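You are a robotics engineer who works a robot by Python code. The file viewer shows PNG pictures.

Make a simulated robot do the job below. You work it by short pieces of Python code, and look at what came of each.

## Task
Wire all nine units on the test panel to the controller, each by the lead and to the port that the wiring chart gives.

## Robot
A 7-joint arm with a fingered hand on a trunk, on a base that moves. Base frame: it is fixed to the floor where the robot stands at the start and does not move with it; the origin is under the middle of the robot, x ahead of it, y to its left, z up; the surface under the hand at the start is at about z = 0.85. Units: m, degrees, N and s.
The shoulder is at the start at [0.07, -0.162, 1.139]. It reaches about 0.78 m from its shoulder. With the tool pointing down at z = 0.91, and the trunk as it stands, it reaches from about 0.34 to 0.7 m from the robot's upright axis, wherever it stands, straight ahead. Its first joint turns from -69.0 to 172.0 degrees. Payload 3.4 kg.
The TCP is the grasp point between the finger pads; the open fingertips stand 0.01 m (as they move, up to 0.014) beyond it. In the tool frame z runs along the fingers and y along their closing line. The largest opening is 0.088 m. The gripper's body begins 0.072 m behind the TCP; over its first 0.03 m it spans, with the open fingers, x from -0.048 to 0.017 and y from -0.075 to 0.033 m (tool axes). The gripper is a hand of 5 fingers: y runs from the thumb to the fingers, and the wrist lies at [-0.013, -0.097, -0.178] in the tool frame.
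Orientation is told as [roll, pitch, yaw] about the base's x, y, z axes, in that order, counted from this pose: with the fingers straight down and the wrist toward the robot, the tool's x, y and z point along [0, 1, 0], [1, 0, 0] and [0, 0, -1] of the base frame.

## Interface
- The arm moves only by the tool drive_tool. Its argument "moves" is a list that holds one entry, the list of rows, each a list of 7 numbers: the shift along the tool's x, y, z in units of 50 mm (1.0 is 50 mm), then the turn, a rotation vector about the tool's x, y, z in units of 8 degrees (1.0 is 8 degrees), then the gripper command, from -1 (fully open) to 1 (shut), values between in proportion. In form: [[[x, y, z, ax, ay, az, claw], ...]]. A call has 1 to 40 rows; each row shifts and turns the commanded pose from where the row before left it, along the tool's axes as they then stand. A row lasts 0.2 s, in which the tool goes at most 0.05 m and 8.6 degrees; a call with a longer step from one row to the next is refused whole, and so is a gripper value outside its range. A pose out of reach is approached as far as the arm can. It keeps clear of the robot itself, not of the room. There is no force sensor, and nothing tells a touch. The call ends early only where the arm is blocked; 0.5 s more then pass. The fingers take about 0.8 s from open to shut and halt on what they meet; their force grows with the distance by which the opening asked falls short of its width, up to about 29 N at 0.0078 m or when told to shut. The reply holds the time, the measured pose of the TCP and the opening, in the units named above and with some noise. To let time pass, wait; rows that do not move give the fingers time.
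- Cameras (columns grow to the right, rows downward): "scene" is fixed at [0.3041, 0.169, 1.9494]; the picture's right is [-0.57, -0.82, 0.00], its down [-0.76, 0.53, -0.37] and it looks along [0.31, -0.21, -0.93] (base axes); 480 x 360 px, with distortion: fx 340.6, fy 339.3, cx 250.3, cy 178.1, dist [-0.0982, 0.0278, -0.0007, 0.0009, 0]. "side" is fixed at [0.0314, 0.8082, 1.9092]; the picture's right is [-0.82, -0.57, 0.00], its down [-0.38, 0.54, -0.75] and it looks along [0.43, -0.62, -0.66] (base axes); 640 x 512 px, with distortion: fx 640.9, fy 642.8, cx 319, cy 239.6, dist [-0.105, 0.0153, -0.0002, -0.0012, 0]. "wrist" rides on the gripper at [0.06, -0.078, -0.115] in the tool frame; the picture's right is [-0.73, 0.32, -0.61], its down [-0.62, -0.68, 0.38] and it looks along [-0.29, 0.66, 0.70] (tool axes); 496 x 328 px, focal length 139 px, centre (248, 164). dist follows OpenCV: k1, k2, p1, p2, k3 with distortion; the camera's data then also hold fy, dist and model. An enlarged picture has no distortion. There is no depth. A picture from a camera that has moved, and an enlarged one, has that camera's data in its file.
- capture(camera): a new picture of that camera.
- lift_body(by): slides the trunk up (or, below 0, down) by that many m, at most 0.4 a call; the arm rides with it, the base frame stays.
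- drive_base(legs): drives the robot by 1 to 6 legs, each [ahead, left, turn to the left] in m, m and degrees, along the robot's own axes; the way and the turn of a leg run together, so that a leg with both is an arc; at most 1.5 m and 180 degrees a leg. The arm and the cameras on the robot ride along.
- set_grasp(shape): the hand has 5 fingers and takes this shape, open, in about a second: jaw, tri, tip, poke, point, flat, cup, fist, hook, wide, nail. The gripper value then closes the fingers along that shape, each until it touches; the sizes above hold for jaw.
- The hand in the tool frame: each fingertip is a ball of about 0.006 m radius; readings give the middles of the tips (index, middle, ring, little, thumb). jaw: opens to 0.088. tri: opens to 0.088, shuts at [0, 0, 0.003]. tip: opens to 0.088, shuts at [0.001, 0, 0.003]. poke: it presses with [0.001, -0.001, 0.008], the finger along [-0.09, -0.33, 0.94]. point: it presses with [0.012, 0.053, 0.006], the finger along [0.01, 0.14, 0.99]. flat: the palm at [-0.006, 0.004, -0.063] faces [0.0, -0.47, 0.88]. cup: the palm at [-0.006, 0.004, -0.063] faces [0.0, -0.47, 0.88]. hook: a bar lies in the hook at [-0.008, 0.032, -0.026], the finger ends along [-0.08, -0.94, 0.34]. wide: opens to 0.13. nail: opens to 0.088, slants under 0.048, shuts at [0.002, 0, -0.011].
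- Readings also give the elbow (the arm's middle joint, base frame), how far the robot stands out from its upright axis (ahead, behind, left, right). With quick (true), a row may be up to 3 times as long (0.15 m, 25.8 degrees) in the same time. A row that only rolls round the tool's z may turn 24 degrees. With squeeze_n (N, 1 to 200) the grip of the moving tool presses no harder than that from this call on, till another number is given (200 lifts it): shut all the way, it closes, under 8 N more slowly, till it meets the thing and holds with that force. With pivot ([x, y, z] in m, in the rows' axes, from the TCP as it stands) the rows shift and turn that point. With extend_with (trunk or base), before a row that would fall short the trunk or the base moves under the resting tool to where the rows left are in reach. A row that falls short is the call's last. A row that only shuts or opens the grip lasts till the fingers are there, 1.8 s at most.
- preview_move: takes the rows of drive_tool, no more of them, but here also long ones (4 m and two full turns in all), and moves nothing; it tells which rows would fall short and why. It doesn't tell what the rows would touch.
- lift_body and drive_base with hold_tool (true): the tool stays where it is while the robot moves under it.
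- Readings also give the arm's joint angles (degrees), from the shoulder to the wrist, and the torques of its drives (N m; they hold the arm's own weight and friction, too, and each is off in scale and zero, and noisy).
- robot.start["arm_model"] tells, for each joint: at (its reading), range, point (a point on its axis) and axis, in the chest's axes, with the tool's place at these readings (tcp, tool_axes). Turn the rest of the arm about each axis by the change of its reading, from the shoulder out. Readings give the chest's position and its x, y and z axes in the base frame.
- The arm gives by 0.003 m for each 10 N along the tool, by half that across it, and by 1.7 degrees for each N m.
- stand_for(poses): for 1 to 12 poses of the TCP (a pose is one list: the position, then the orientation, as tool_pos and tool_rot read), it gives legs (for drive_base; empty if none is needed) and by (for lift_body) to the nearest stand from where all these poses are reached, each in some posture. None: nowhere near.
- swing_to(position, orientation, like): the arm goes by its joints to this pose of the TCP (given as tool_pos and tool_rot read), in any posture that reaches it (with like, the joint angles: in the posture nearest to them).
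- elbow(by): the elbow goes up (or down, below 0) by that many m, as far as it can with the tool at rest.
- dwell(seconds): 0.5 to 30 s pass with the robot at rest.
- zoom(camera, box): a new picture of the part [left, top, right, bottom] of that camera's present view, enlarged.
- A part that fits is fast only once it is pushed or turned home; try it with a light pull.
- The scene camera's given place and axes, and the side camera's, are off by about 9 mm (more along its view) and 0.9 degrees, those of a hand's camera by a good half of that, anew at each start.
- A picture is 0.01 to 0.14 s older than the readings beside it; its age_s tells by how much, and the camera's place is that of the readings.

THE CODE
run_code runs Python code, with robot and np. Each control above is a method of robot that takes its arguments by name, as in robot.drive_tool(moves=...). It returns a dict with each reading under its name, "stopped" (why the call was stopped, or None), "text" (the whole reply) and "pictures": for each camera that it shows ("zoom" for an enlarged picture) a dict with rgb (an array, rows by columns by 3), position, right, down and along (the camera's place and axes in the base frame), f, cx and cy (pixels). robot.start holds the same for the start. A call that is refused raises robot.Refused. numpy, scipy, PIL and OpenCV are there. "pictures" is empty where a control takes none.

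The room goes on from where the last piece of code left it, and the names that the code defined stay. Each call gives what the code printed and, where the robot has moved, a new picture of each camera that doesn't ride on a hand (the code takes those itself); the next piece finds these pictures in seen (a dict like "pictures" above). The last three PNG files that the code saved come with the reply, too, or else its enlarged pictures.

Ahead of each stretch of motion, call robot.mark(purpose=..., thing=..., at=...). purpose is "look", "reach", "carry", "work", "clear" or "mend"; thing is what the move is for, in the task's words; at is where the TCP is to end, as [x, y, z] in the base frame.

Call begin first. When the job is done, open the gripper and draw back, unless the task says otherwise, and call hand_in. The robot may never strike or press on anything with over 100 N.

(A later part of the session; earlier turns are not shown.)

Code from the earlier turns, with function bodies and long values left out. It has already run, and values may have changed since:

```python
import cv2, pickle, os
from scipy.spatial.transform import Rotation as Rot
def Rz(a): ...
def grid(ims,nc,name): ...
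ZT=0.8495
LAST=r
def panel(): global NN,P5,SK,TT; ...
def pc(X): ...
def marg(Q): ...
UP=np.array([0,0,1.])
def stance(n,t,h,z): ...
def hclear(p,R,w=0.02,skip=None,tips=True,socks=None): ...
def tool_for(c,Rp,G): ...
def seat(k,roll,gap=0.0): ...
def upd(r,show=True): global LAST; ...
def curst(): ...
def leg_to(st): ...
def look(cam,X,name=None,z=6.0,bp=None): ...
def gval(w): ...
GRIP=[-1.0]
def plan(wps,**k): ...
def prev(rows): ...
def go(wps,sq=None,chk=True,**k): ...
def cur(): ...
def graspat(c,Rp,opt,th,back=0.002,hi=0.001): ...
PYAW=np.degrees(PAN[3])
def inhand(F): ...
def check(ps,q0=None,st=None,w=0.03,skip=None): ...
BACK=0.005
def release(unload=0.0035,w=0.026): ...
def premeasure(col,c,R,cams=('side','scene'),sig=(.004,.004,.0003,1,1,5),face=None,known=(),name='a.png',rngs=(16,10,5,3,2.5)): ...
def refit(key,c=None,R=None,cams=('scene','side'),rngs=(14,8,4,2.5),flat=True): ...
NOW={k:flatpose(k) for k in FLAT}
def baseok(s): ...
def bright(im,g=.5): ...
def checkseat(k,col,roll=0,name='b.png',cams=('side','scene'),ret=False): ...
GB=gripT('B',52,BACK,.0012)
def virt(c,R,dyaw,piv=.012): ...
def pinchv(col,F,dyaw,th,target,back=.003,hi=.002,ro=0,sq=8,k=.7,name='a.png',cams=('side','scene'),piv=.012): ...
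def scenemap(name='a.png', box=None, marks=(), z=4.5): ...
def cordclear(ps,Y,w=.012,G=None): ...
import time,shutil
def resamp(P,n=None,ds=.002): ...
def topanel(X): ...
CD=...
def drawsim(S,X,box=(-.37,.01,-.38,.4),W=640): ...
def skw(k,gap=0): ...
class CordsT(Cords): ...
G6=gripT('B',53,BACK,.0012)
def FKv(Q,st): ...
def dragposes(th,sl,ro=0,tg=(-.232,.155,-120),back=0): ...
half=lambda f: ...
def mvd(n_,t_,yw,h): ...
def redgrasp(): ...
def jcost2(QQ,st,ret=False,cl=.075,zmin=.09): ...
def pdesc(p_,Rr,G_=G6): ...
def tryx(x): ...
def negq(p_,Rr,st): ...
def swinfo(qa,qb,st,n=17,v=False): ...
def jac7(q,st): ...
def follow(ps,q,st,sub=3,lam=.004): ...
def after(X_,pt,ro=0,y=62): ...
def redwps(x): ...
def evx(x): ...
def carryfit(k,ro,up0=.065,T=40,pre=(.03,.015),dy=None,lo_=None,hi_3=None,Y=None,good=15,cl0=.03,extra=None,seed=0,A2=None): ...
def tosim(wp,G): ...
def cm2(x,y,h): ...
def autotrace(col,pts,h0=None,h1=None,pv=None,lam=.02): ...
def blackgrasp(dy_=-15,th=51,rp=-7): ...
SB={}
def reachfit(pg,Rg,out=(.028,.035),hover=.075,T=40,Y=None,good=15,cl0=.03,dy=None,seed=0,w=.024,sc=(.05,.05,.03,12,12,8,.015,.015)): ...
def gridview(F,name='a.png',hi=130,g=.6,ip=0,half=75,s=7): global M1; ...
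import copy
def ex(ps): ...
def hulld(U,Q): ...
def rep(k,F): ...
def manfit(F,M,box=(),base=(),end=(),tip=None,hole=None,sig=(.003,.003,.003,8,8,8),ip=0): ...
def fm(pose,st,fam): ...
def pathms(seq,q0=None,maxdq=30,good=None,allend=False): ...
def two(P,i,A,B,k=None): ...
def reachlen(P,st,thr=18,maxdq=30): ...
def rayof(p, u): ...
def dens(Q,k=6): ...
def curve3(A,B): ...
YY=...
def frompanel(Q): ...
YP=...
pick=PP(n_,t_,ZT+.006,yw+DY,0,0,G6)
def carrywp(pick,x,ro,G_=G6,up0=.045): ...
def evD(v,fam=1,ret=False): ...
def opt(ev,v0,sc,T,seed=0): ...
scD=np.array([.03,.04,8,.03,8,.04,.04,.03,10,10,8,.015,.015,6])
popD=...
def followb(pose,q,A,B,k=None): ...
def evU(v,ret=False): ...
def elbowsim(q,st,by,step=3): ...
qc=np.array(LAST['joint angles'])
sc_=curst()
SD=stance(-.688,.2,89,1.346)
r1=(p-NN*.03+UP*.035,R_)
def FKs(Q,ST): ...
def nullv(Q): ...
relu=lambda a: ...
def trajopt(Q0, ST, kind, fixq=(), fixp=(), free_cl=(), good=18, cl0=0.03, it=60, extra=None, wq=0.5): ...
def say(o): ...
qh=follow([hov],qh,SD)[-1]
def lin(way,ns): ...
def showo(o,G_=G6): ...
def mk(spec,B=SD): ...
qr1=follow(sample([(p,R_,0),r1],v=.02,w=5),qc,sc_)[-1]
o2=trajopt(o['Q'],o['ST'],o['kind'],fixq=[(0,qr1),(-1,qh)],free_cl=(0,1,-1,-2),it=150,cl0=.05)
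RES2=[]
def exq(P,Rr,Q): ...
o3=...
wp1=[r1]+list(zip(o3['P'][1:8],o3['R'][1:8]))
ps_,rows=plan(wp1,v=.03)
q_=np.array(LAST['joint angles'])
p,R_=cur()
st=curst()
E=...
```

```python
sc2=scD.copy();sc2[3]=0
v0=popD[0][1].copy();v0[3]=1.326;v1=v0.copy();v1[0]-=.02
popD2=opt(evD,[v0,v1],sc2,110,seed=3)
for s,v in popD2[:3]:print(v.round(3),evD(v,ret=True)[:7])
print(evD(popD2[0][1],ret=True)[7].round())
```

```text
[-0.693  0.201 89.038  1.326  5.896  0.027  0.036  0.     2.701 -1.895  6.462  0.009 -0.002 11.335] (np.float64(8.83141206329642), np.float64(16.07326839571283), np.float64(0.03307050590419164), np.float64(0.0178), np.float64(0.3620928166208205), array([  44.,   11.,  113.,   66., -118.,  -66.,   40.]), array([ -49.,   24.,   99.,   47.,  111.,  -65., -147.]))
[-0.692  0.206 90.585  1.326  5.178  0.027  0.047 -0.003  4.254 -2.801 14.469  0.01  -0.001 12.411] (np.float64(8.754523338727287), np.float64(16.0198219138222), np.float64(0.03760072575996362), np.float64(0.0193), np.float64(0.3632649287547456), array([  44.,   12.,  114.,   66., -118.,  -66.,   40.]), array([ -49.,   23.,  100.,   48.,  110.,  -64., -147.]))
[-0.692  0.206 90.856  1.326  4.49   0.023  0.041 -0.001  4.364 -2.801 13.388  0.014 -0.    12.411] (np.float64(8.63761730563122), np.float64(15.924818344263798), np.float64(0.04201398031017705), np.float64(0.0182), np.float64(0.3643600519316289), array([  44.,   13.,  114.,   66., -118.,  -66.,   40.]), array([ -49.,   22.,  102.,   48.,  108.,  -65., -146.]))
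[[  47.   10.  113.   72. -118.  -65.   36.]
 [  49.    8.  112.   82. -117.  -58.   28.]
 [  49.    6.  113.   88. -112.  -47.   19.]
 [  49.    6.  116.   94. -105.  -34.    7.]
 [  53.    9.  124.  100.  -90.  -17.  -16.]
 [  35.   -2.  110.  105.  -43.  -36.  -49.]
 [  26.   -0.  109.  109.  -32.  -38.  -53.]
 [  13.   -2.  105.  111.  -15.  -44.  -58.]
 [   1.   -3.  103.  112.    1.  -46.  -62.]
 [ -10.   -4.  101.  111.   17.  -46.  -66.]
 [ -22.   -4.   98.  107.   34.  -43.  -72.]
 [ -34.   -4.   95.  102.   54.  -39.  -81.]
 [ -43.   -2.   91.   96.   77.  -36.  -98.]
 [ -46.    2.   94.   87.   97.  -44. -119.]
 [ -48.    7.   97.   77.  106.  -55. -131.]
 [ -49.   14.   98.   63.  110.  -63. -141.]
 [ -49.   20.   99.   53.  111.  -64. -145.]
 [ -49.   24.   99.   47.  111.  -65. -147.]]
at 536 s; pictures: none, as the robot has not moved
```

```python
SD=stance(-.692,.204,90,1.326)
robot.mark(purpose='reach',thing='free plug of the pink lead',at=[float(a) for a in pick[0]])
r=upd(robot.elbow(by=-0.143));print(r['text'][:300]);print(LAST['elbow'])
p,R_=cur();st=curst();q_=np.array(LAST['joint angles']);Qb=followb((p,R_),q_,st,SD,k=30);print(Qb[::3].round(),Qb[-1].round(),FKv(Qb[-1:],SD)[3],hclear(p,R_,.024))
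```

```text
t 538.2 stop None pos [0.7135, 0.1388, 1.0273] rot [-39.2, -47.5, 62.9] w 0.0241 q [-30.4, 39.4, 4.1, 117.6, 79.5, 10.1, -68.9] base [0.2039, 0.2209, 25.4] chest z 1.3241
t: 538.2
tool_pos: [0.7135, 0.1388, 1.0273]
tool_rot: [-39.2, -47.5, 62.9]
width: 0.0241
shape: tip
fingertips: [[0.0004, 0.0197, 0.0041], [-0.0079, -0.0044, -0.04], [-0.0212, -0.0062, -0.0472], [-0.0306, -0.0052, -0.0517], [-0.001, -0.0184, 0.0029]]
joint angles: [-30.4, 39.4, 4.1, 117.6, 79.5, 10.
[0.3339, -0.1149, 1.1034]
[[-30.  38.   6. 117.  81.   9. -71.]
 [-26.  22.  17. 116.  83.  -6. -82.]
 [-22.  15.  23. 115.  73. -11. -76.]
 [-19.  11.  27. 114.  68. -14. -73.]
 [-16.   9.  31. 112.  64. -15. -71.]
 [-13.   8.  36. 109.  60. -16. -70.]
 [-10.   8.  40. 106.  58. -16. -69.]
 [ -7.   9.  43. 103.  56. -16. -68.]
 [ -5.  10.  47.  98.  55. -15. -68.]
 [ -3.  13.  50.  94.  54. -14. -68.]] [ -2.  15.  52.  90.  54. -13. -68.] [[ 0.3012 -0.0688  1.0332]] (np.float64(0.03552799183806038), np.int64(5))
at 538 s; pictures: scene, side
```

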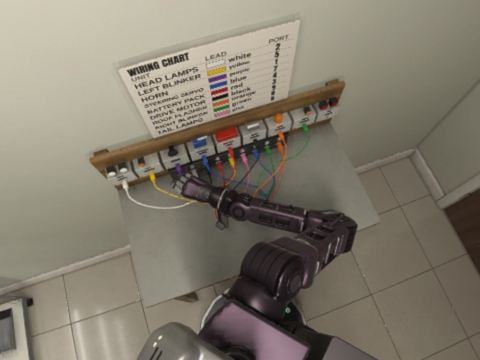

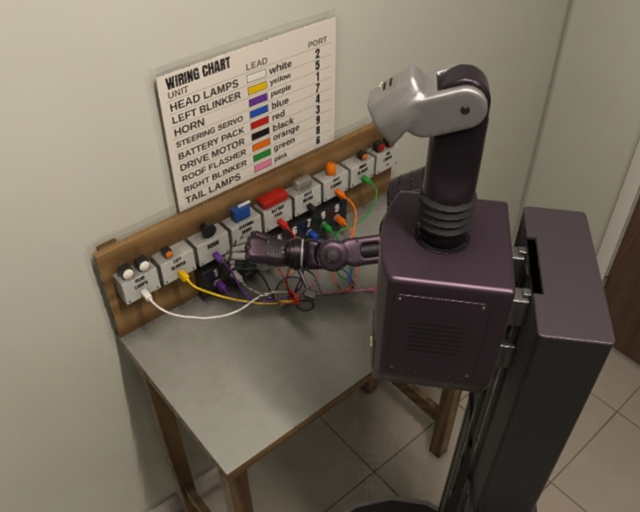

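```python
leg=leg_to(SD);print(leg)
r=upd(robot.drive_base(legs=[leg],hold_tool=True));print(r['stopped'],curst(),SD);print(np.array(LAST['tool_pos'])-p)
grid(refit(('pink',0),*NOW[('pink',0)]),2,'b.png')
scenemap('a.png',(-0.40,0.05,-0.42,0.42))
```

```text
[-0.3480925369554098, -0.05509829459827306, 49.59681026146882]
t 545.8 stop None pos [0.7172, 0.1481, 1.027] rot [-39.1, -47.7, 63.6] w 0.0241 q [-2.1, 14.9, 52.4, 90.8, 54.9, -13.2, -68.2] base [0.0308, -0.0699, 75.3] chest z 1.3248
None [0.0346, -0.0723, np.float64(75.20919518905048), 1.3248] [np.float64(0.028001311797989363), np.float64(-0.07572463847592327), np.float64(74.86258700129531), 1.326]
[ 0.0043  0.0092 -0.    ]
('pink', 0) n,t,z [-0.2152  0.112   0.8592] rpy [   1.8    0.5 -148.5] rel yaw -133 moved 0.2 [86, 138]
at 546 s; pictures: scene, side, b.png, a.png
```

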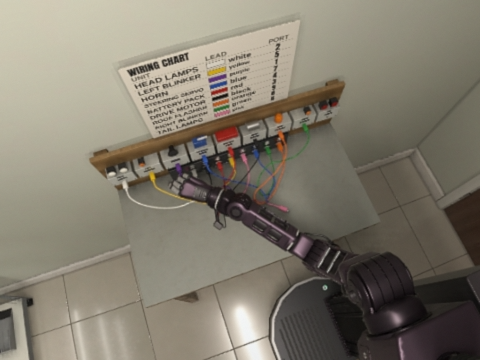

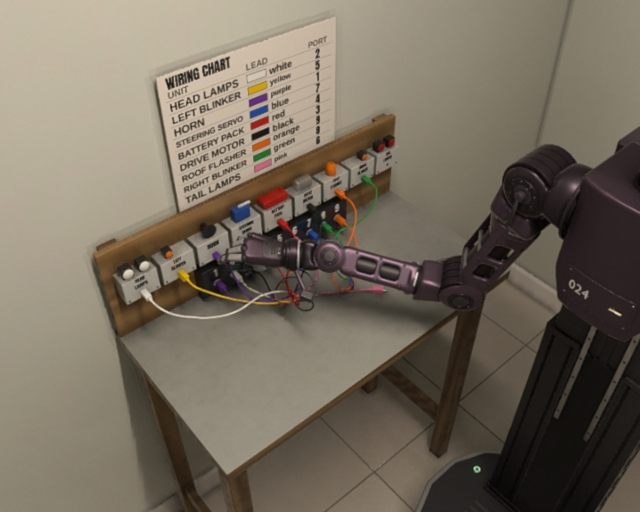

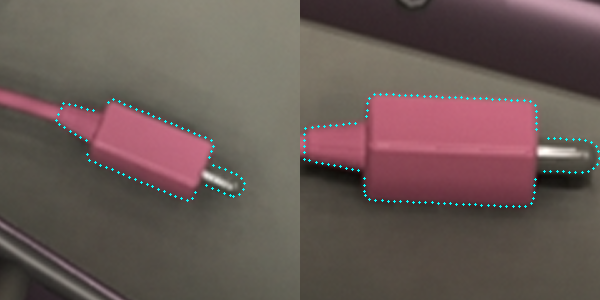

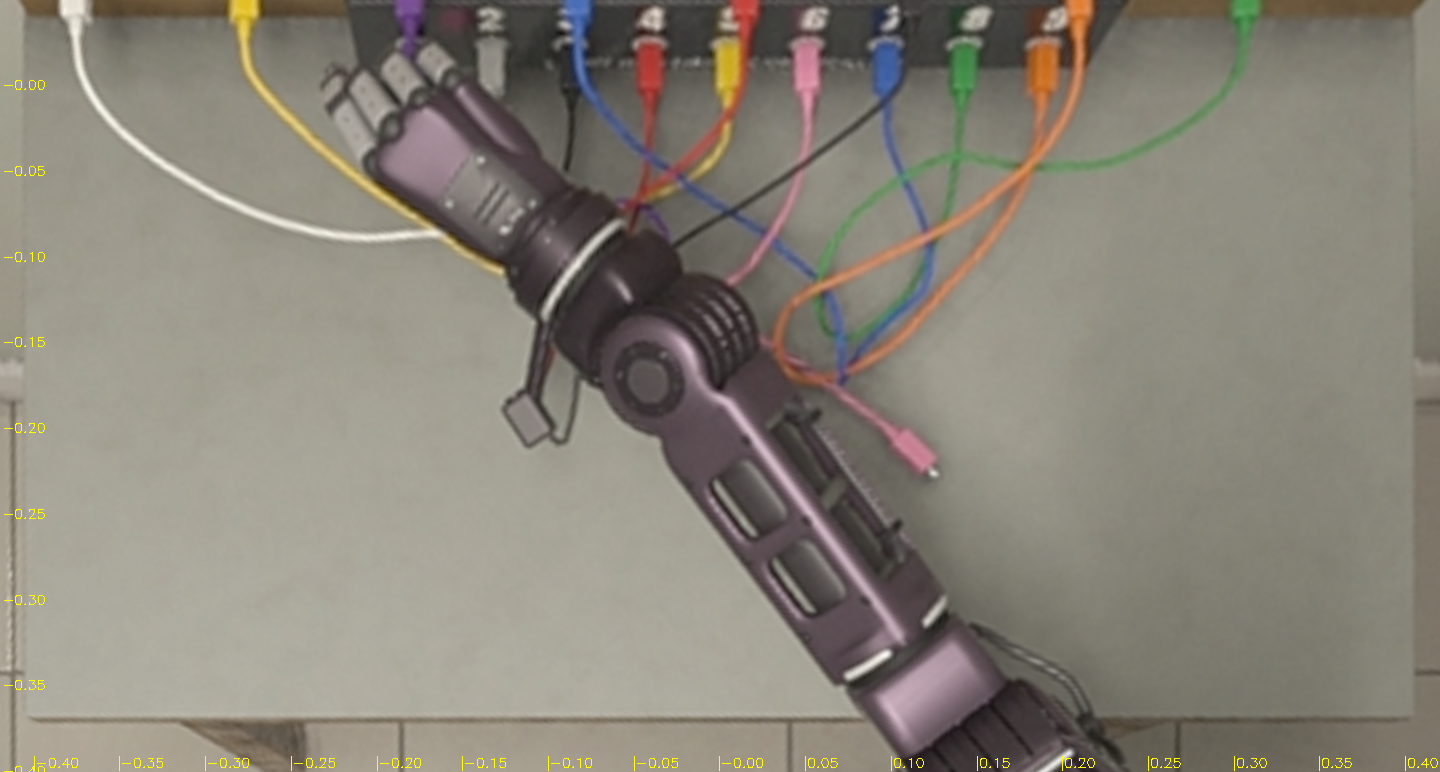

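```python
S=SB['plan'];print({c:(len(ix),round(float(np.linalg.norm(np.diff(S.X[ix],axis=0),axis=1).sum()),3)) for c,ix in S.ix.items()})
```

```text
{'pink': (65, 0.549), 'black': (65, 0.544), 'yellow': (65, 0.555), 'red': (65, 0.547), 'white': (65, 0.543), 'purple': (65, 0.529)}
at 546 s; pictures: none, as the robot has not moved
```

```python
S0=SB['plan'];TRn={c:frompanel(S0.X[ix[2:-2]]) for c,ix in S0.ix.items()}
en={c:[[k for k,i in S0.plug.items() if i[-1]==ix[j]][0] for j in(0,-1)] for c,ix in S0.ix.items()};en['black']=['U6' if not isinstance(k,str) else k for k in en['black']];en['red']=['U5' if not isinstance(k,str) else k for k in en['red']];print(en)
from scipy.ndimage import gaussian_filter1d as gf
def bend(k):q=topanel(SK[k])[0];return [[-.035,q[1],q[2]],[-.045,q[1],q[2]-.001]]
def sm(Q):
    Q=resamp(frompanel(np.array(Q)),200)[0];Z=gf(Q,4,axis=0,mode='nearest');Z[[0,-1]]=Q[[0,-1]];return Z
TRn['orange']=sm(bend('U7')+[[-.07,.168,.124],[-.1,.145,.105],[-.12,.1,.082],[-.135,.06,.066],[-.148,.035,.048],[-.167,.031,.024],[-.176,.048,.011],[-.172,.07,.009],[-.152,.1,.015],[-.12,.13,.028],[-.085,.158,.042]]+bend('P9')[::-1])
TRn['blue']=sm(bend('U4')+[[-.068,-.072,.118],[-.08,-.04,.085],[-.092,-.005,.056],[-.113,.035,.048],[-.135,.06,.05],[-.163,.068,.045],[-.179,.068,.03],[-.172,.072,.02],[-.15,.09,.022],[-.125,.111,.04],[-.095,.106,.049],[-.065,.094,.05]]+bend('P7')[::-1])
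TRn['green']=sm(bend('U8')+[[-.068,.245,.125],[-.085,.21,.11],[-.087,.16,.098],[-.085,.12,.09],[-.097,.08,.073],[-.12,.053,.06],[-.14,.046,.04],[-.156,.058,.02],[-.148,.085,.011],[-.122,.108,.018],[-.09,.125,.033],[-.06,.13,.047]]+bend('P8')[::-1])
en.update(orange=['U7','P9'],blue=['U4','P7'],green=['U8','P8'])
print({c:round(float(np.linalg.norm(np.diff(X,axis=0),axis=1).sum()),3) for c,X in TRn.items()})
old=NOW[('pink',0)];u=S0.X[S0.plug[('pink',0)][2]]-S0.X[S0.plug[('pink',0)][1]];NOW[('pink',0)]=(old[0],Rz(PYAW+np.degrees(np.arctan2(-u[1],u[0]))))
S9=CordsT(TRn,en,EI=float(S0.kb[10,0])*.008,mu=S0.mu,mut=S0.mut,w=S0.wt[10]/.008);NOW[('pink',0)]=old;S9.GJ=S0.GJ
for i in range(60):S9.step(50,drag=20)
CD.update(blue=(50,100,230),green=(40,170,70),orange=(250,130,20))
S9.move(('pink',0),[(-.2152,.112,.0062,-133)]);ims=[drawsim(S9,S9.X)];t0=time.time();SS={}
for nm,w in dict(direct=[(-.215,.112,.05,-128),(-.17,.19,.11,-75),(-.12,.27,.145,-35)],front=[(-.222,.115,.022,-126),(-.265,.125,.04,-105),(-.265,.16,.11,-80),(-.2,.24,.16,-45),(-.13,.3,.165,-18)]).items():
    S=copy.deepcopy(S9);lg=[];sn=[];S.move(('pink',0),w+[(-.065,.343,.15,0),skw('U9',.019),skw('U9')],log=lg,snap=sn);SS[nm]=(S,sn);print(nm,time.time()-t0,np.round(lg,2)[:,0],S.F[S.plug[('pink',0)]].sum(0).round(2))
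    ims+=[drawsim(S,sn[len(sn)//3]),drawsim(S,sn[-1])] if nm=='direct' else [drawsim(S,sn[len(sn)//3]),drawsim(S,sn[2*len(sn)//3]),drawsim(S,sn[-1])]
grid(ims,3,'a.png')
```

```text
{'pink': [('pink', 1), ('pink', 0)], 'black': ['P3', 'U6'], 'yellow': ['U2', 'P5'], 'red': ['P4', 'U5'], 'white': ['P2', 'U1'], 'purple': ['P1', 'U3']}
{'pink': 0.479, 'black': 0.474, 'yellow': 0.485, 'red': 0.477, 'white': 0.473, 'purple': 0.459, 'orange': 0.472, 'blue': 0.436, 'green': 0.474}
direct 22.422260522842407 [0.14 0.15 0.18 0.2  0.26 0.3  0.33 0.3  0.28 0.23 0.21] [-0.02 -0.11 -0.16]
front 49.74033308029175 [0.2  0.15 0.18 0.22 0.25 0.24 0.25 0.31 0.33 0.32 0.28 0.22 0.22] [-0.03 -0.12 -0.17]
at 546 s; pictures: a.png
```

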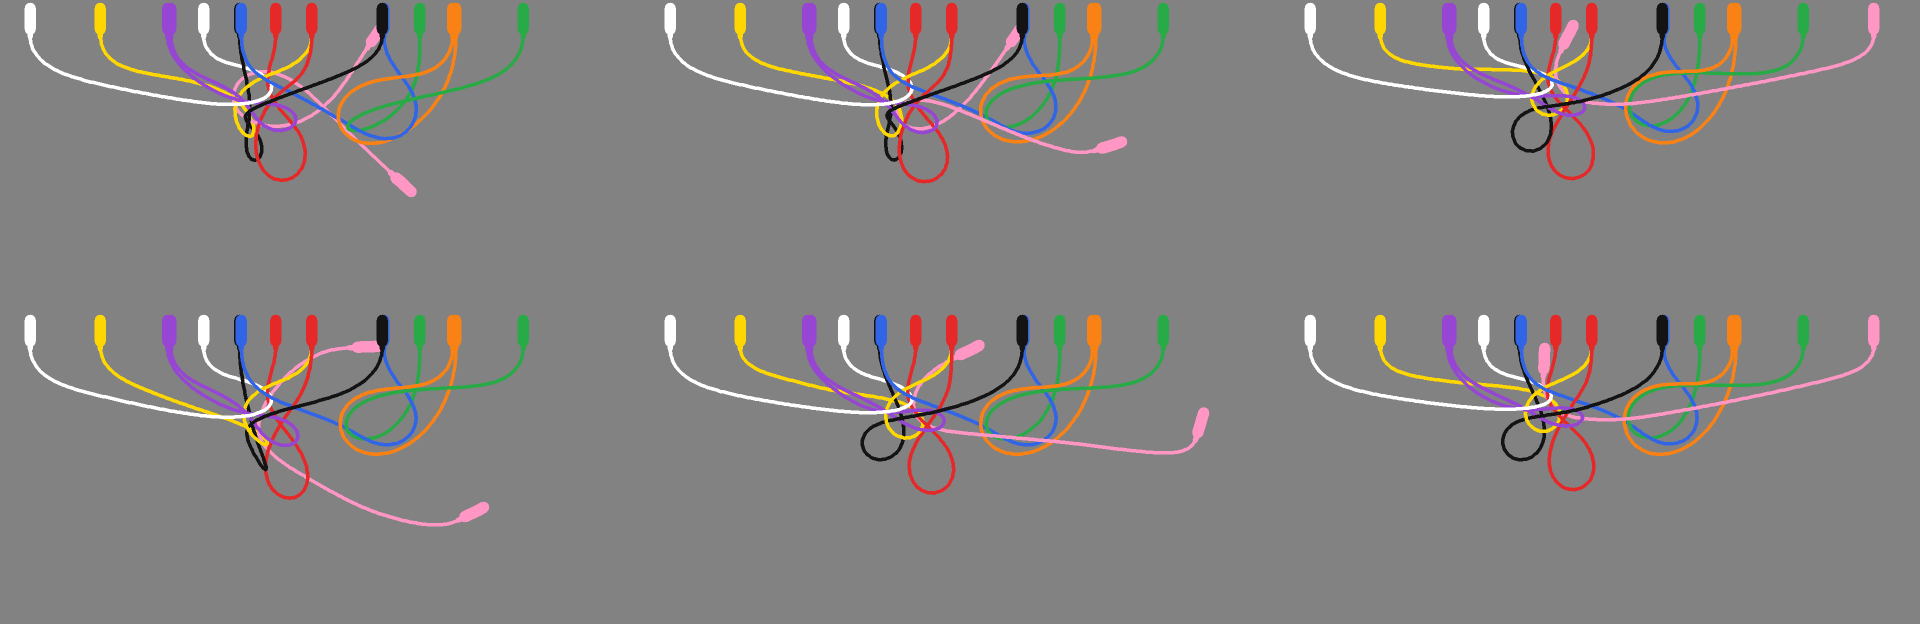

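```python
en['pink']=['P6',('pink',0)]
NOW[('pink',0)]=(old[0],Rz(PYAW+np.degrees(np.arctan2(-u[1],u[0]))))
S9=CordsT(TRn,en,EI=float(S0.kb[10,0])*.008,mu=S0.mu,mut=S0.mut,w=S0.wt[10]/.008);NOW[('pink',0)]=old;S9.GJ=S0.GJ
for i in range(20):S9.step(50,drag=20)
S9.move(('pink',0),[(-.2152,.112,.0062,-133)]);ims=[drawsim(S9,S9.X)];t0=time.time();SS={}
for nm,w in dict(under=[(-.2,.125,.012,-120),(-.17,.19,.03,-85),(-.13,.25,.09,-45)],direct=[(-.215,.112,.05,-128),(-.17,.19,.11,-75),(-.12,.27,.145,-35)],front=[(-.222,.115,.022,-126),(-.255,.125,.045,-105),(-.245,.16,.11,-80),(-.19,.24,.15,-45),(-.13,.3,.16,-18)]).items():
    S=copy.deepcopy(S9);lg=[];sn=[];S.move(('pink',0),w+[(-.065,.343,.15,0),skw('U9',.019),skw('U9')],log=lg,snap=sn);SS[nm]=(S,sn);print(nm,time.time()-t0,np.round(lg,2)[:,0],S.F[S.plug[('pink',0)]].sum(0).round(2))
    ims+=[drawsim(S,sn[len(sn)//3]),drawsim(S,sn[-1])]
grid(ims[1:],2,'a.png')
```

```text
under 18.500064849853516 [0.19 0.38 0.25 0.28 0.28 0.28 0.36 0.62 0.5  0.55] [-0.13 -0.43 -0.27]
direct 35.84339380264282 [0.14 0.14 0.16 0.19 0.23 0.23 0.27 0.44 0.58 0.54 0.55] [-0.11 -0.44 -0.25]
front 55.77251958847046 [0.2  0.15 0.18 0.22 0.25 0.22 0.26 0.36 0.46 0.6  0.58 0.57 0.54] [-0.12 -0.46 -0.25]
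at 546 s; pictures: a.png
```

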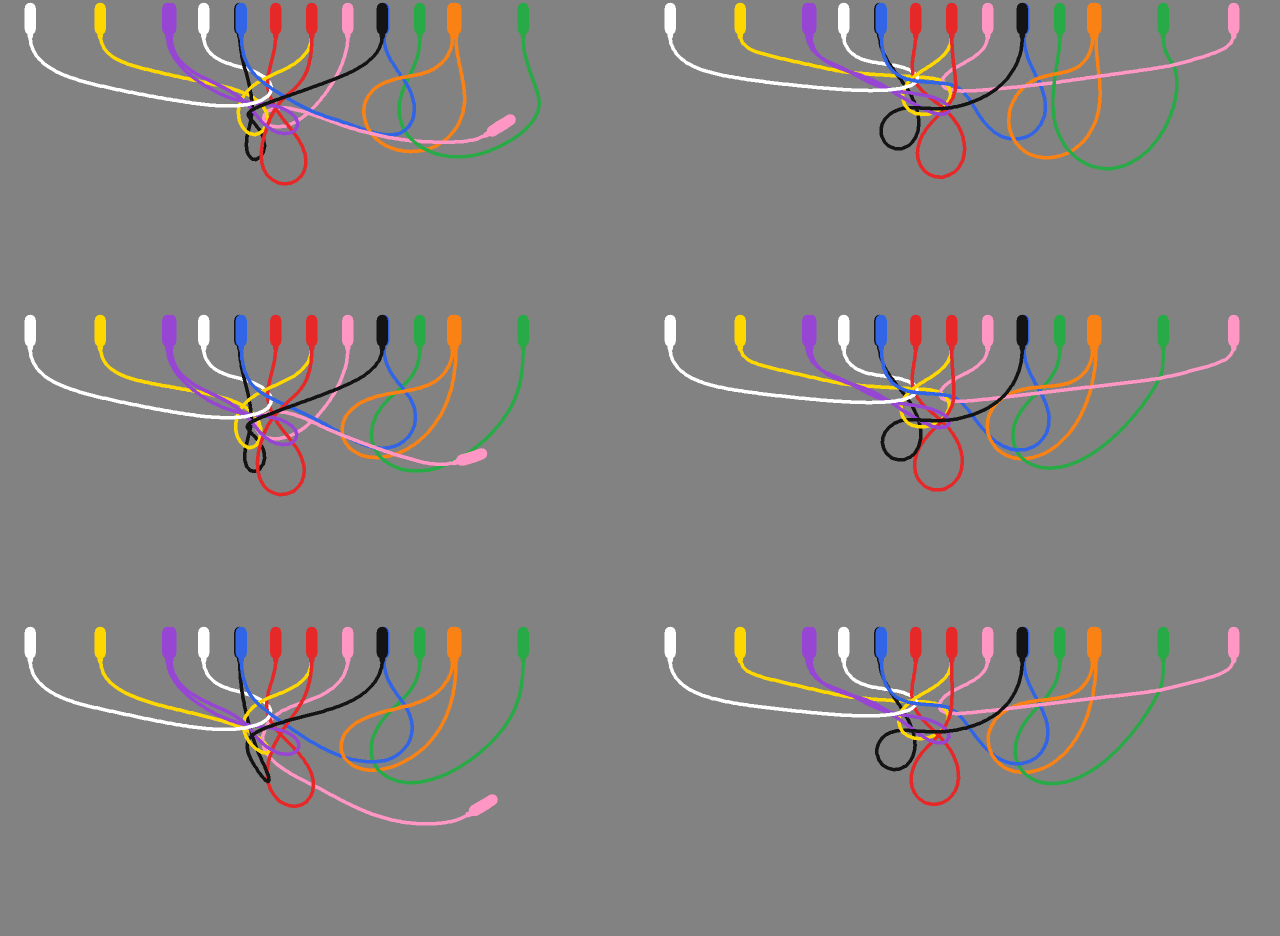

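```python
print(BACK,GB,G6,GRIP,gval(.024))
cP,RP=NOW[('pink',0)];st=curst();q_=np.array(LAST['joint angles']);p,R_=cur()
DY=10;cv_,Rv_=virt(cP,RP,DY,.005);pg,Rg,Gp=graspat(cv_,Rv_,'B',54,BACK,.0015);print(pdesc(pg,Rg,Gp),hclear(pg,Rg,.024),{c_:float(cordclear([(pg,Rg,0)],Y,.024)[0]) for c_,Y in YY.items()})
pa=tool_for(*seat('U9',3,0.019),Gp);pe=tool_for(*seat('U9',3,-.003),Gp);pb=(pa[0]-NN*.025+UP*.008,pa[1])
Qc=evD(popD2[0][1],ret=True)[7];Q0=np.r_[lin([q_,o3['Q'][20]],[1])[:1],o3['Q'][20:],[[46,10,113,70,-118,-66,38],[44,11,113,66,-118,-66,40],[46,10,113,70,-118,-66,38]],Qc[1:]]
N=len(Q0);iP=16;print(N)
def exq(P,Rr,Q):
    o=np.zeros((len(Q),2));c=topanel(P+Rr@Gp[0]);i=np.arange(len(Q));k=(i>iP+2)&(c[:,2]<.1);o[:,0]=relu(c[:,0]+.24)*150*((i>iP+2)&(i<iP+7))
    e=Rot.from_matrix(Rr@Gp[1]).as_euler('xyz',degrees=True);o[:,1]=relu(np.abs(e[:,:2]).max(1)-15)*.3*(i>iP);return o
o4=trajopt(Q0,[st]*N,'h'*(N-1),fixq=[(0,q_)],fixp=[(iP-1,(pg+UP*.02,Rg)),(iP,(pg,Rg)),(iP+1,(pg+UP*.02,Rg)),(N-3,pb),(N-2,pa),(N-1,pe)],free_cl=(0,iP-2,iP-1,iP,iP+1,iP+2,N-3,N-2,N-1),it=200,cl0=.035,cc0=.025,extra=exq,wq=.7,good=17);say(o4);showo(o4,Gp)
```

```text
0.005 (array([-0.0011, -0.0012,  0.0074]), array([[-0.6157, -0.    , -0.788 ],
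       [-0.    ,  1.    ,  0.    ],
       [ 0.788 ,  0.    , -0.6157]])) (array([-0.0011, -0.0012,  0.0074]), array([[-0.6018, -0.    , -0.7986],
       [-0.    ,  1.    ,  0.    ],
       [ 0.7986,  0.    , -0.6018]])) [0.4545454545454545] 0.4545454545454545
(array([-0.21 ,  0.108,  0.01 ]), array([-123.,    0.,    0.])) (np.float64(0.0017046092202470716), np.int64(0)) {'orange': 0.002, 'blue': -0.0038, 'green': 0.0014, 'black': -0.0031, 'red': -0.0032, 'u78': 0.0196}
35
{'cost': 65.284, 'L': 0.929, 'rot': 259.048, 'm': 15.574, 'cl': 0.034, 'cc': 0.024, 'hz': 0.027}
  [ -2  15  52  91  55 -13 -68] [-0.086 -0.19   0.176] [-0. 10. 49.] 1.032
h [  7  10  63  95  40 -26 -64] [-0.074 -0.17   0.18 ] [-6. 14. 45.] 1.028
h [ 15   7  70  99  24 -35 -59] [-0.064 -0.149  0.185] [-14.  17.  41.] 1.035
h [ 23   3  76 105   8 -40 -56] [-0.068 -0.126  0.188] [-24.  19.  37.] 1.046
h [ 32   0  80 109  -6 -42 -54] [-0.075 -0.102  0.192] [-35.  20.  32.] 1.065
h [ 40  -2  84 111 -21 -42 -52] [-0.082 -0.078  0.196] [-46.  21.  27.] 1.09
h [ 48  -3  88 112 -35 -40 -49] [-0.092 -0.053  0.201] [-57.  20.  23.] 1.118
h [ 54  -4  94 112 -49 -34 -43] [-0.108 -0.026  0.188] [-67.  19.  19.] 1.142
h [ 60  -4 100 111 -62 -29 -34] [-0.123 -0.004  0.173] [-75.  18.  15.] 1.164
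h [ 63  -3 106 109 -77 -25 -22] [-0.137  0.015  0.154] [-83.  17.  12.] 1.177
h [ 62  -2 108 106 -90 -28  -9] [-0.152  0.033  0.135] [-90.  15.   9.] 1.173
h [ 59  -1 108 103 -99 -35   3] [-0.167  0.051  0.118] [-97.  13.   6.] 1.16
h [  56    0  108   99 -106  -42   12] [-0.182  0.067  0.1  ] [-104.   10.    4.] 1.146
h [  53    1  109   95 -110  -49   19] [-0.198  0.083  0.083] [-111.    6.    2.] 1.133
h [  49    5  110   85 -114  -57   27] [-0.204  0.095  0.056] [-117.    3.    1.] 1.119
h [  46    9  112   74 -116  -64   34] [-0.21   0.108  0.03 ] [-123.    0.   -0.] 1.106
h [  43   10  113   69 -116  -65   38] [-0.21   0.108  0.01 ] [-123.    0.   -0.] 1.098
h [  46    9  112   74 -116  -64   34] [-0.21   0.108  0.03 ] [-123.    0.   -0.] 1.106
h [  46    4  114   87 -112  -55   26] [-0.223  0.133  0.042] [-119.    1.    1.] 1.105
h [  47    0  117   99 -105  -45   17] [-0.236  0.159  0.054] [-115.    3.    2.] 1.105
h [ 48  -2 120 107 -95 -36   6] [-0.237  0.184  0.068] [-110.    4.    4.] 1.105
h [ 46  -3 123 114 -80 -30  -9] [-0.237  0.208  0.082] [-105.    4.    5.] 1.1
h [ 41  -6 121 119 -65 -31 -22] [-0.236  0.231  0.096] [-101.    3.    7.] 1.08
h [ 30  -1 114 115 -51 -36 -32] [-0.172  0.25   0.113] [-94.   2.   9.] 1.052
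h [ 20   7 110 109 -40 -41 -40] [-0.109  0.27   0.133] [-86.   1.   9.] 1.035
h [  4   8 106 107 -20 -45 -48] [-0.072  0.288  0.151] [-73.  -1.   9.] 1.022
h [-11   7 103 108   0 -51 -55] [-0.058  0.297  0.166] [-60.  -2.   4.] 1.028
h [-25   6  99 107  20 -54 -64] [-0.054  0.298  0.167] [-45.  -1.  -4.] 1.051
h [-37   6  95 101  41 -51 -77] [-0.05   0.302  0.157] [-30.   0.  -9.] 1.083
h [-44   7  93  93  62 -46 -97] [-0.047  0.309  0.146] [-18.   0. -10.] 1.108
h [ -46    7   95   85   80  -47 -117] [-0.046  0.318  0.142] [-10.  -1.  -8.] 1.115
h [ -46    8   99   78   94  -55 -131] [-0.056  0.329  0.143] [-5. -1. -3.] 1.117
h [ -47   10  103   68  103  -65 -139] [-0.064  0.342  0.147] [-0. -0.  3.] 1.125
h [ -47   16  104   59  104  -65 -143] [-0.039  0.342  0.139] [-0. -0.  3.] 1.131
h [ -47   21  104   51  104  -65 -146] [-0.017  0.342  0.139] [-0. -0.  3.] 1.141
at 546 s; pictures: none, as the robot has not moved
```

```python
wp=list(zip(o4['P'][1:iP-1],o4['R'][1:iP-1]))+[(pg+UP*.02,Rg)]
ps_,rows=plan(wp,v=.028,w=8);Qf=follow(ps_,q_,st);print(len(rows),Qf[-1].round(),marg(Qf).min());check(ps_,w=.024)
robot.mark(purpose='reach',thing='free plug of the pink lead',at=[float(a) for a in pg])
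if go(wp,v=.028,w=8):
    F=premeasure('pink',cP,RP)
```

```text
19 [  46.    9.  113.   74. -118.  -63.   34.] 17.98448733791212
rows 19 clear 0.0217 sphere 0 row 18 margin 20 [  48.   10.  116.   74. -121.  -61.   36.]
t 550.1 stop None pos [0.5181, -0.1068, 0.8848] rot [-54.2, -0.1, -48.6] w 0.0241 q [49.1, 10.3, 116.9, 75.0, -122.6, -60.4, 36.1] base [0.0308, -0.0698, 75.3] chest z 1.3247
err n,t,z mm [-0.66 -1.4   2.13] rot [-0.17  0.14 -0.14]
cam shift [ 0.9  -1.34  0.25] sd [0.34 0.31 0.85] face [(0, None)]
plug [('wrist', 119, 0.35), ('side', 6, 0.72), ('scene', 65, 0.29)] sd [0.14 0.13 0.28 0.72 0.32 0.43]
plug moved mm [-0.  -0.2  0.1] turned [ 1.3 -0.2 -0.2]
at 550 s; pictures: scene, side, a.png
```

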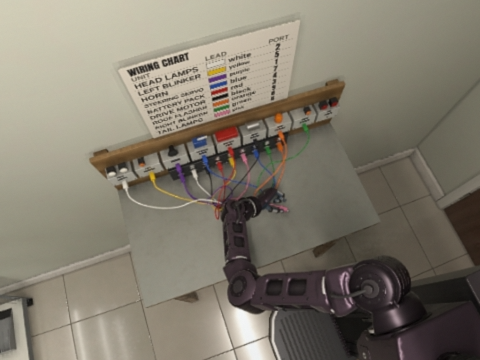

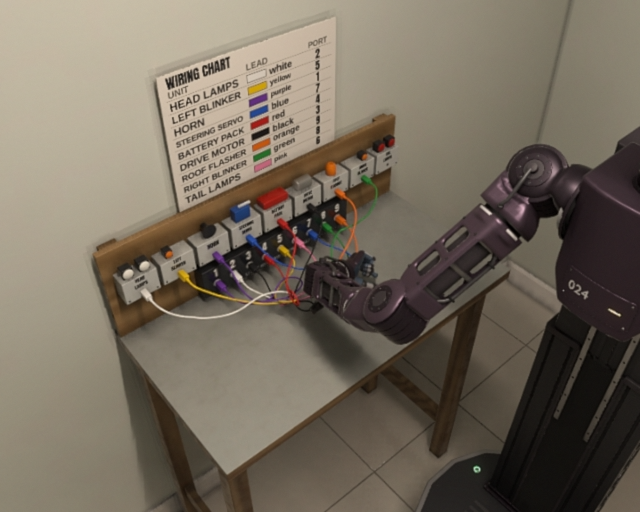

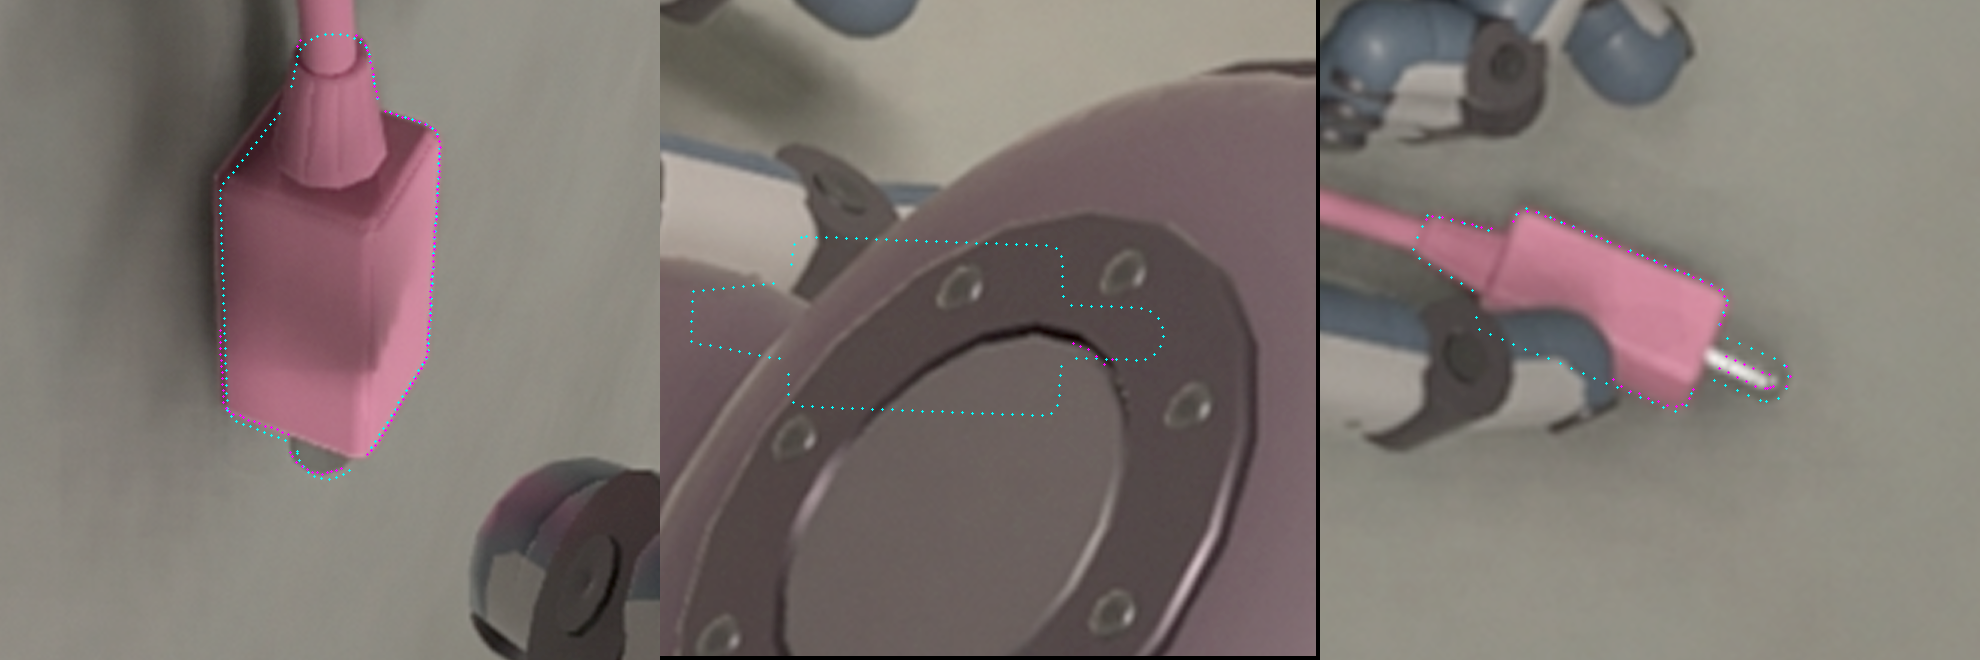

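```python
w_=robot.capture(camera='wrist')['pictures']['wrist']['rgb'];a=look('scene',cP+NN*.03-TT*.08,z=4);b=look('side',cP+NN*.03-TT*.1,z=4)
grid([bright(cv2.resize(x,(660,500),interpolation=cv2.INTER_CUBIC),.75) for x in (w_,a['rgb'],b['rgb'])],3,'a.png')
print(pdesc(*cur(),Gp),(cur()[0]-pg)@np.c_[NN,TT,UP])
```

```text
(array([-0.209,  0.108,  0.033]), array([-124.,   -0.,   -0.])) [ 0.0008 -0.0001  0.0228]
at 550 s; pictures: a.png
```

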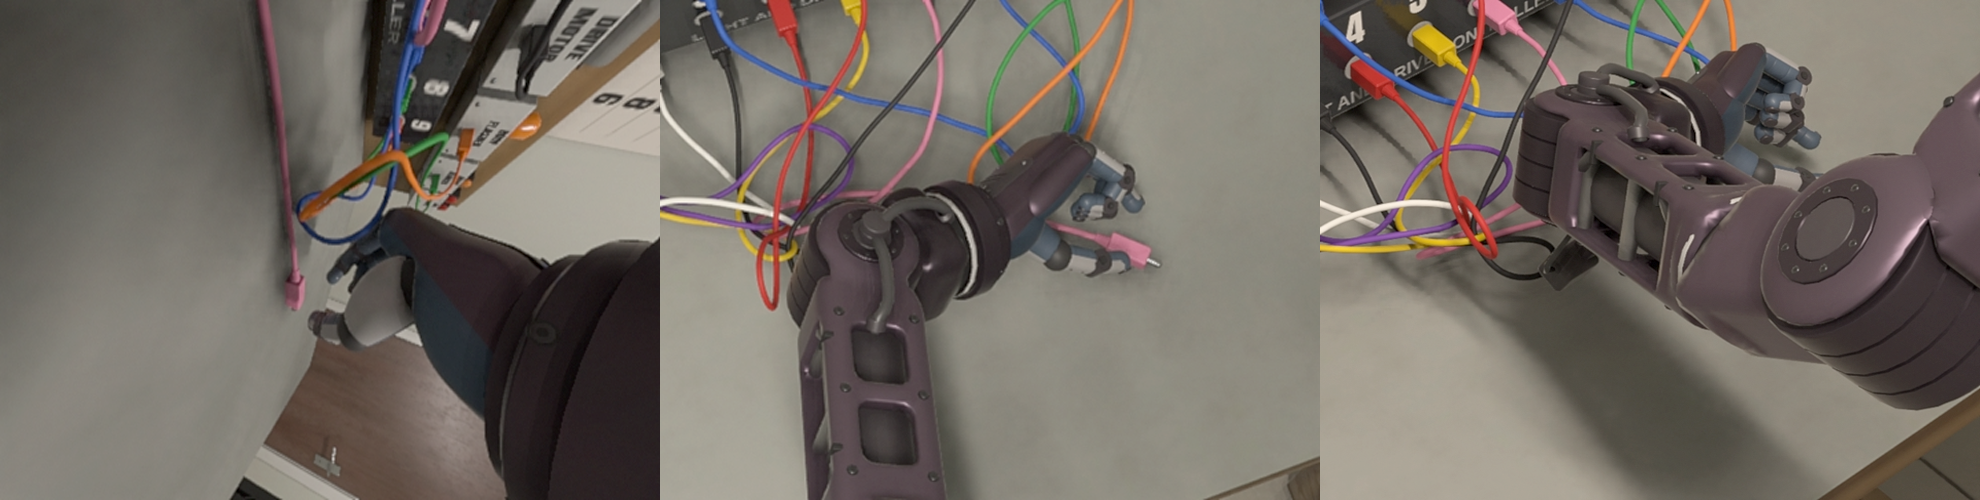

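```python
pg2,Rg2,G,F2=pinchv('pink',F,DY,54,wp[-1],back=BACK,hi=.0015,ro=0,piv=.005,cams=('scene',))
print(LAST['joint angles'],pdesc(pg2,Rg2,G))
```

```text
t 553.8 stop None pos [0.5175, -0.1092, 0.8615] rot [-53.9, 0.1, -48.4] w 0.008 q [46.0, 11.2, 117.4, 69.6, -121.6, -61.4, 39.4] base [0.0308, -0.0698, 75.3] chest z 1.3247
tips [0.0009, 0.0075, 0.003] [0.0, -0.0108, 0.0017]
  guess score 96 yaw -125.8 [-0.2133  0.1139  0.8594]
  guess score 96 yaw -125.8 [-0.2134  0.1139  0.8594]
  guess score 96 yaw -125.8 [-0.2134  0.1139  0.8594]
in hand vs usual mm [0.9 0.2 0.5] turned [ 4.2 -2.5 -2.4]
[46.0, 11.2, 117.4, 69.6, -121.6, -61.4, 39.4] (array([-0.208,  0.108,  0.01 ]), array([-126.,   -2.,    4.]))
at 554 s; pictures: scene, side, a.png
```

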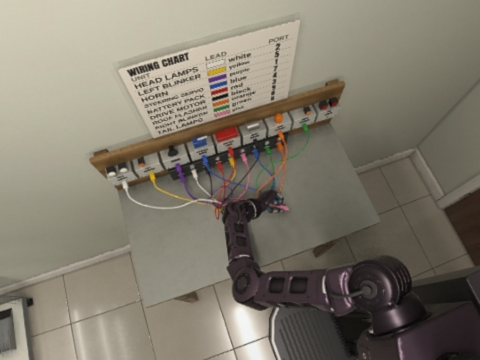

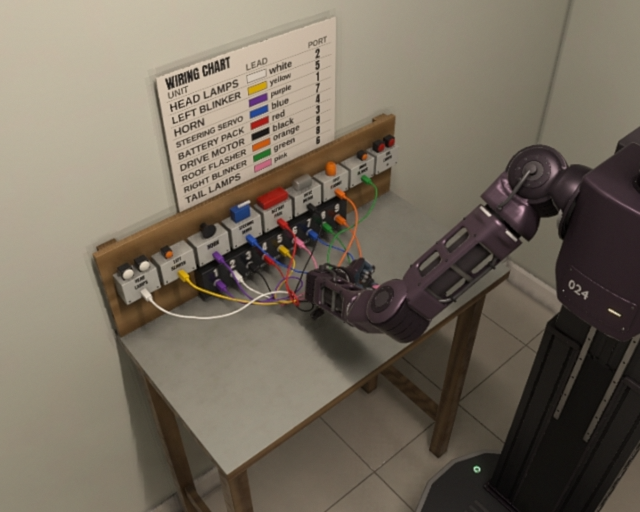

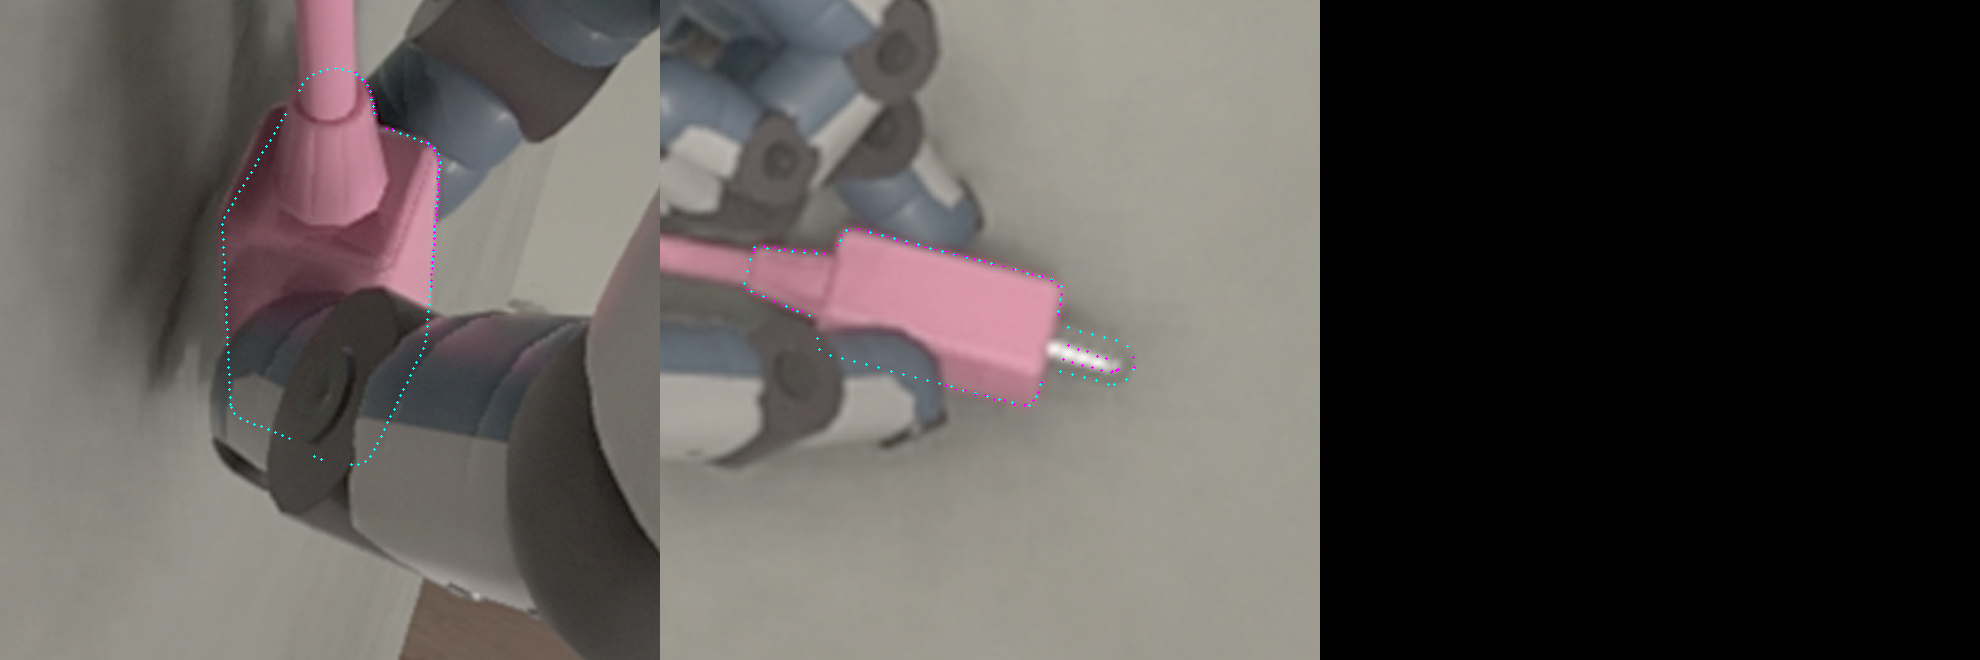

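```python
q_=np.array(LAST['joint angles']);p,R_=cur();st=curst();G=inhand(F2);Gk=(G[0],G[1]@Rot.from_euler('xyz',[-3,0,-2],degrees=True).as_matrix())
pa=tool_for(*seat('U9',0,0.021),Gk);pe=tool_for(*seat('U9',0,-.003),Gk);pb=(pa[0]-NN*.018+UP*.006-TT*.006,pa[1])
Q0=o4['Q'][iP:].copy();Q0[0]=q_;N=len(Q0)
def exq(P,Rr,Q):
    o=np.zeros((len(Q),4));c=topanel(P+Rr@G[0]);i=np.arange(len(Q));o[:,0]=relu(c[:,0]+.24)*150*((i>2)&(i<6))
    e=Rot.from_matrix(Rz(-PYAW)@Rr@G[1]).as_euler('xyz',degrees=True);o[:,1]=relu(np.abs(e[:,:2]).max(1)-15)*.3;o[:,2]=relu(c[:,0]+.085)*200*(i<N-5);o[:,3]=relu(c[:,2]-.165)*200;return o
o5=trajopt(Q0,[st]*N,'h'*(N-1),fixq=[(0,q_)],fixp=[(1,(p+UP*.025,R_)),(N-3,pb),(N-2,pa),(N-1,pe)],free_cl=(0,1,2,N-3,N-2,N-1),it=200,cl0=.035,cc0=.028,extra=exq,wq=.7,good=17);say(o5);showo(o5,G)
wpc=[(p+UP*.025,R_)]+list(zip(o5['P'][2:N-3],o5['R'][2:N-3]))+[pb,pa];ps_,rows=plan(wpc,v=.026);print(len(rows),prev(rows)[:300]);print(follow(ps_,q_,st)[-1].round(),cordclear(ps_[4:],YP,.012,G));check(ps_,w=.012)
S=copy.deepcopy(S9);lg=[];sn=[];S.move(('pink',0),tosim(wpc,G)+[skw('U9')],log=lg,snap=sn);print(np.round(lg,2)[:,0]);grid([drawsim(S,x) for x in sn[-9::2]+sn[-1:]],3,'a.png')
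```

```text
{'cost': 51.783, 'L': 0.615, 'rot': 142.251, 'm': 13.547, 'cl': 0.035, 'cc': 0.047, 'hz': 0.023}
  [  46   11  117   70 -122  -61   39] [-0.21   0.107  0.01 ] [-126.   -2.    4.] 1.108
h [  49   10  117   76 -122  -60   35] [-0.208  0.108  0.035] [-126.   -2.    4.] 1.119
h [  50    5  120   90 -115  -47   28] [-0.224  0.139  0.039] [-122.    1.    6.] 1.116
h [  50    1  125  101 -106  -34   20] [-0.236  0.171  0.045] [-116.    4.    9.] 1.114
h [ 49   0 130 107 -94 -21   9] [-0.238  0.201  0.047] [-110.    4.   12.] 1.109
h [ 43  -2 130 109 -72 -19 -12] [-0.237  0.232  0.049] [-105.    2.   12.] 1.087
h [ 34   2 126 103 -64 -23 -20] [-0.195  0.268  0.046] [-101.   -0.   11.] 1.059
h [ 23   6 123  96 -55 -27 -26] [-0.155  0.303  0.045] [-97.  -2.   9.] 1.039
h [ 11   8 119  89 -42 -30 -33] [-0.121  0.341  0.044] [-91.  -4.   7.] 1.026
h [ -3   8 114  84 -26 -33 -39] [-0.098  0.376  0.044] [-83.  -4.   4.] 1.023
h [-17   8 108  80  -7 -37 -46] [-0.086  0.408  0.045] [-74.  -3.  -1.] 1.037
h [-30   7 101  75  14 -39 -55] [-0.086  0.434  0.041] [-65.   1.  -7.] 1.066
h [-41   7  93  72  38 -39 -69] [-0.087  0.437  0.042] [-53.   5. -12.] 1.098
h [-48   7  89  72  59 -40 -87] [-0.088  0.42   0.049] [-40.   9. -12.] 1.12
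h [ -49    8   90   73   77  -42 -108] [-0.07   0.389  0.075] [-26.   6.  -7.] 1.127
h [ -49    8   95   73   93  -51 -127] [-0.066  0.361  0.107] [-12.   3.  -2.] 1.129
h [ -51   13   99   66  105  -65 -141] [-0.059  0.337  0.144] [ 2. -0.  3.] 1.141
h [ -51   17  100   58  105  -67 -145] [-0.041  0.343  0.138] [ 2. -0.  3.] 1.148
h [ -51   23  100   48  106  -67 -149] [-0.017  0.343  0.138] [ 2. -0.  3.] 1.158
30 every row is in reach
[ -51.   17.  100.   58.  105.  -67. -145.] (np.float64(0.0478), 17, 8)
rows 30 clear 0.0149 sphere 0 row 0 margin 14 [ -52.   17.   98.   57.  108.  -65. -145.]
[0.25 0.16 0.18 0.25 0.24 0.21 0.26 0.38 0.62 0.76 0.95 0.4  0.15 0.14 0.15 0.18 0.17]
at 554 s; pictures: scene, side, a.png
```

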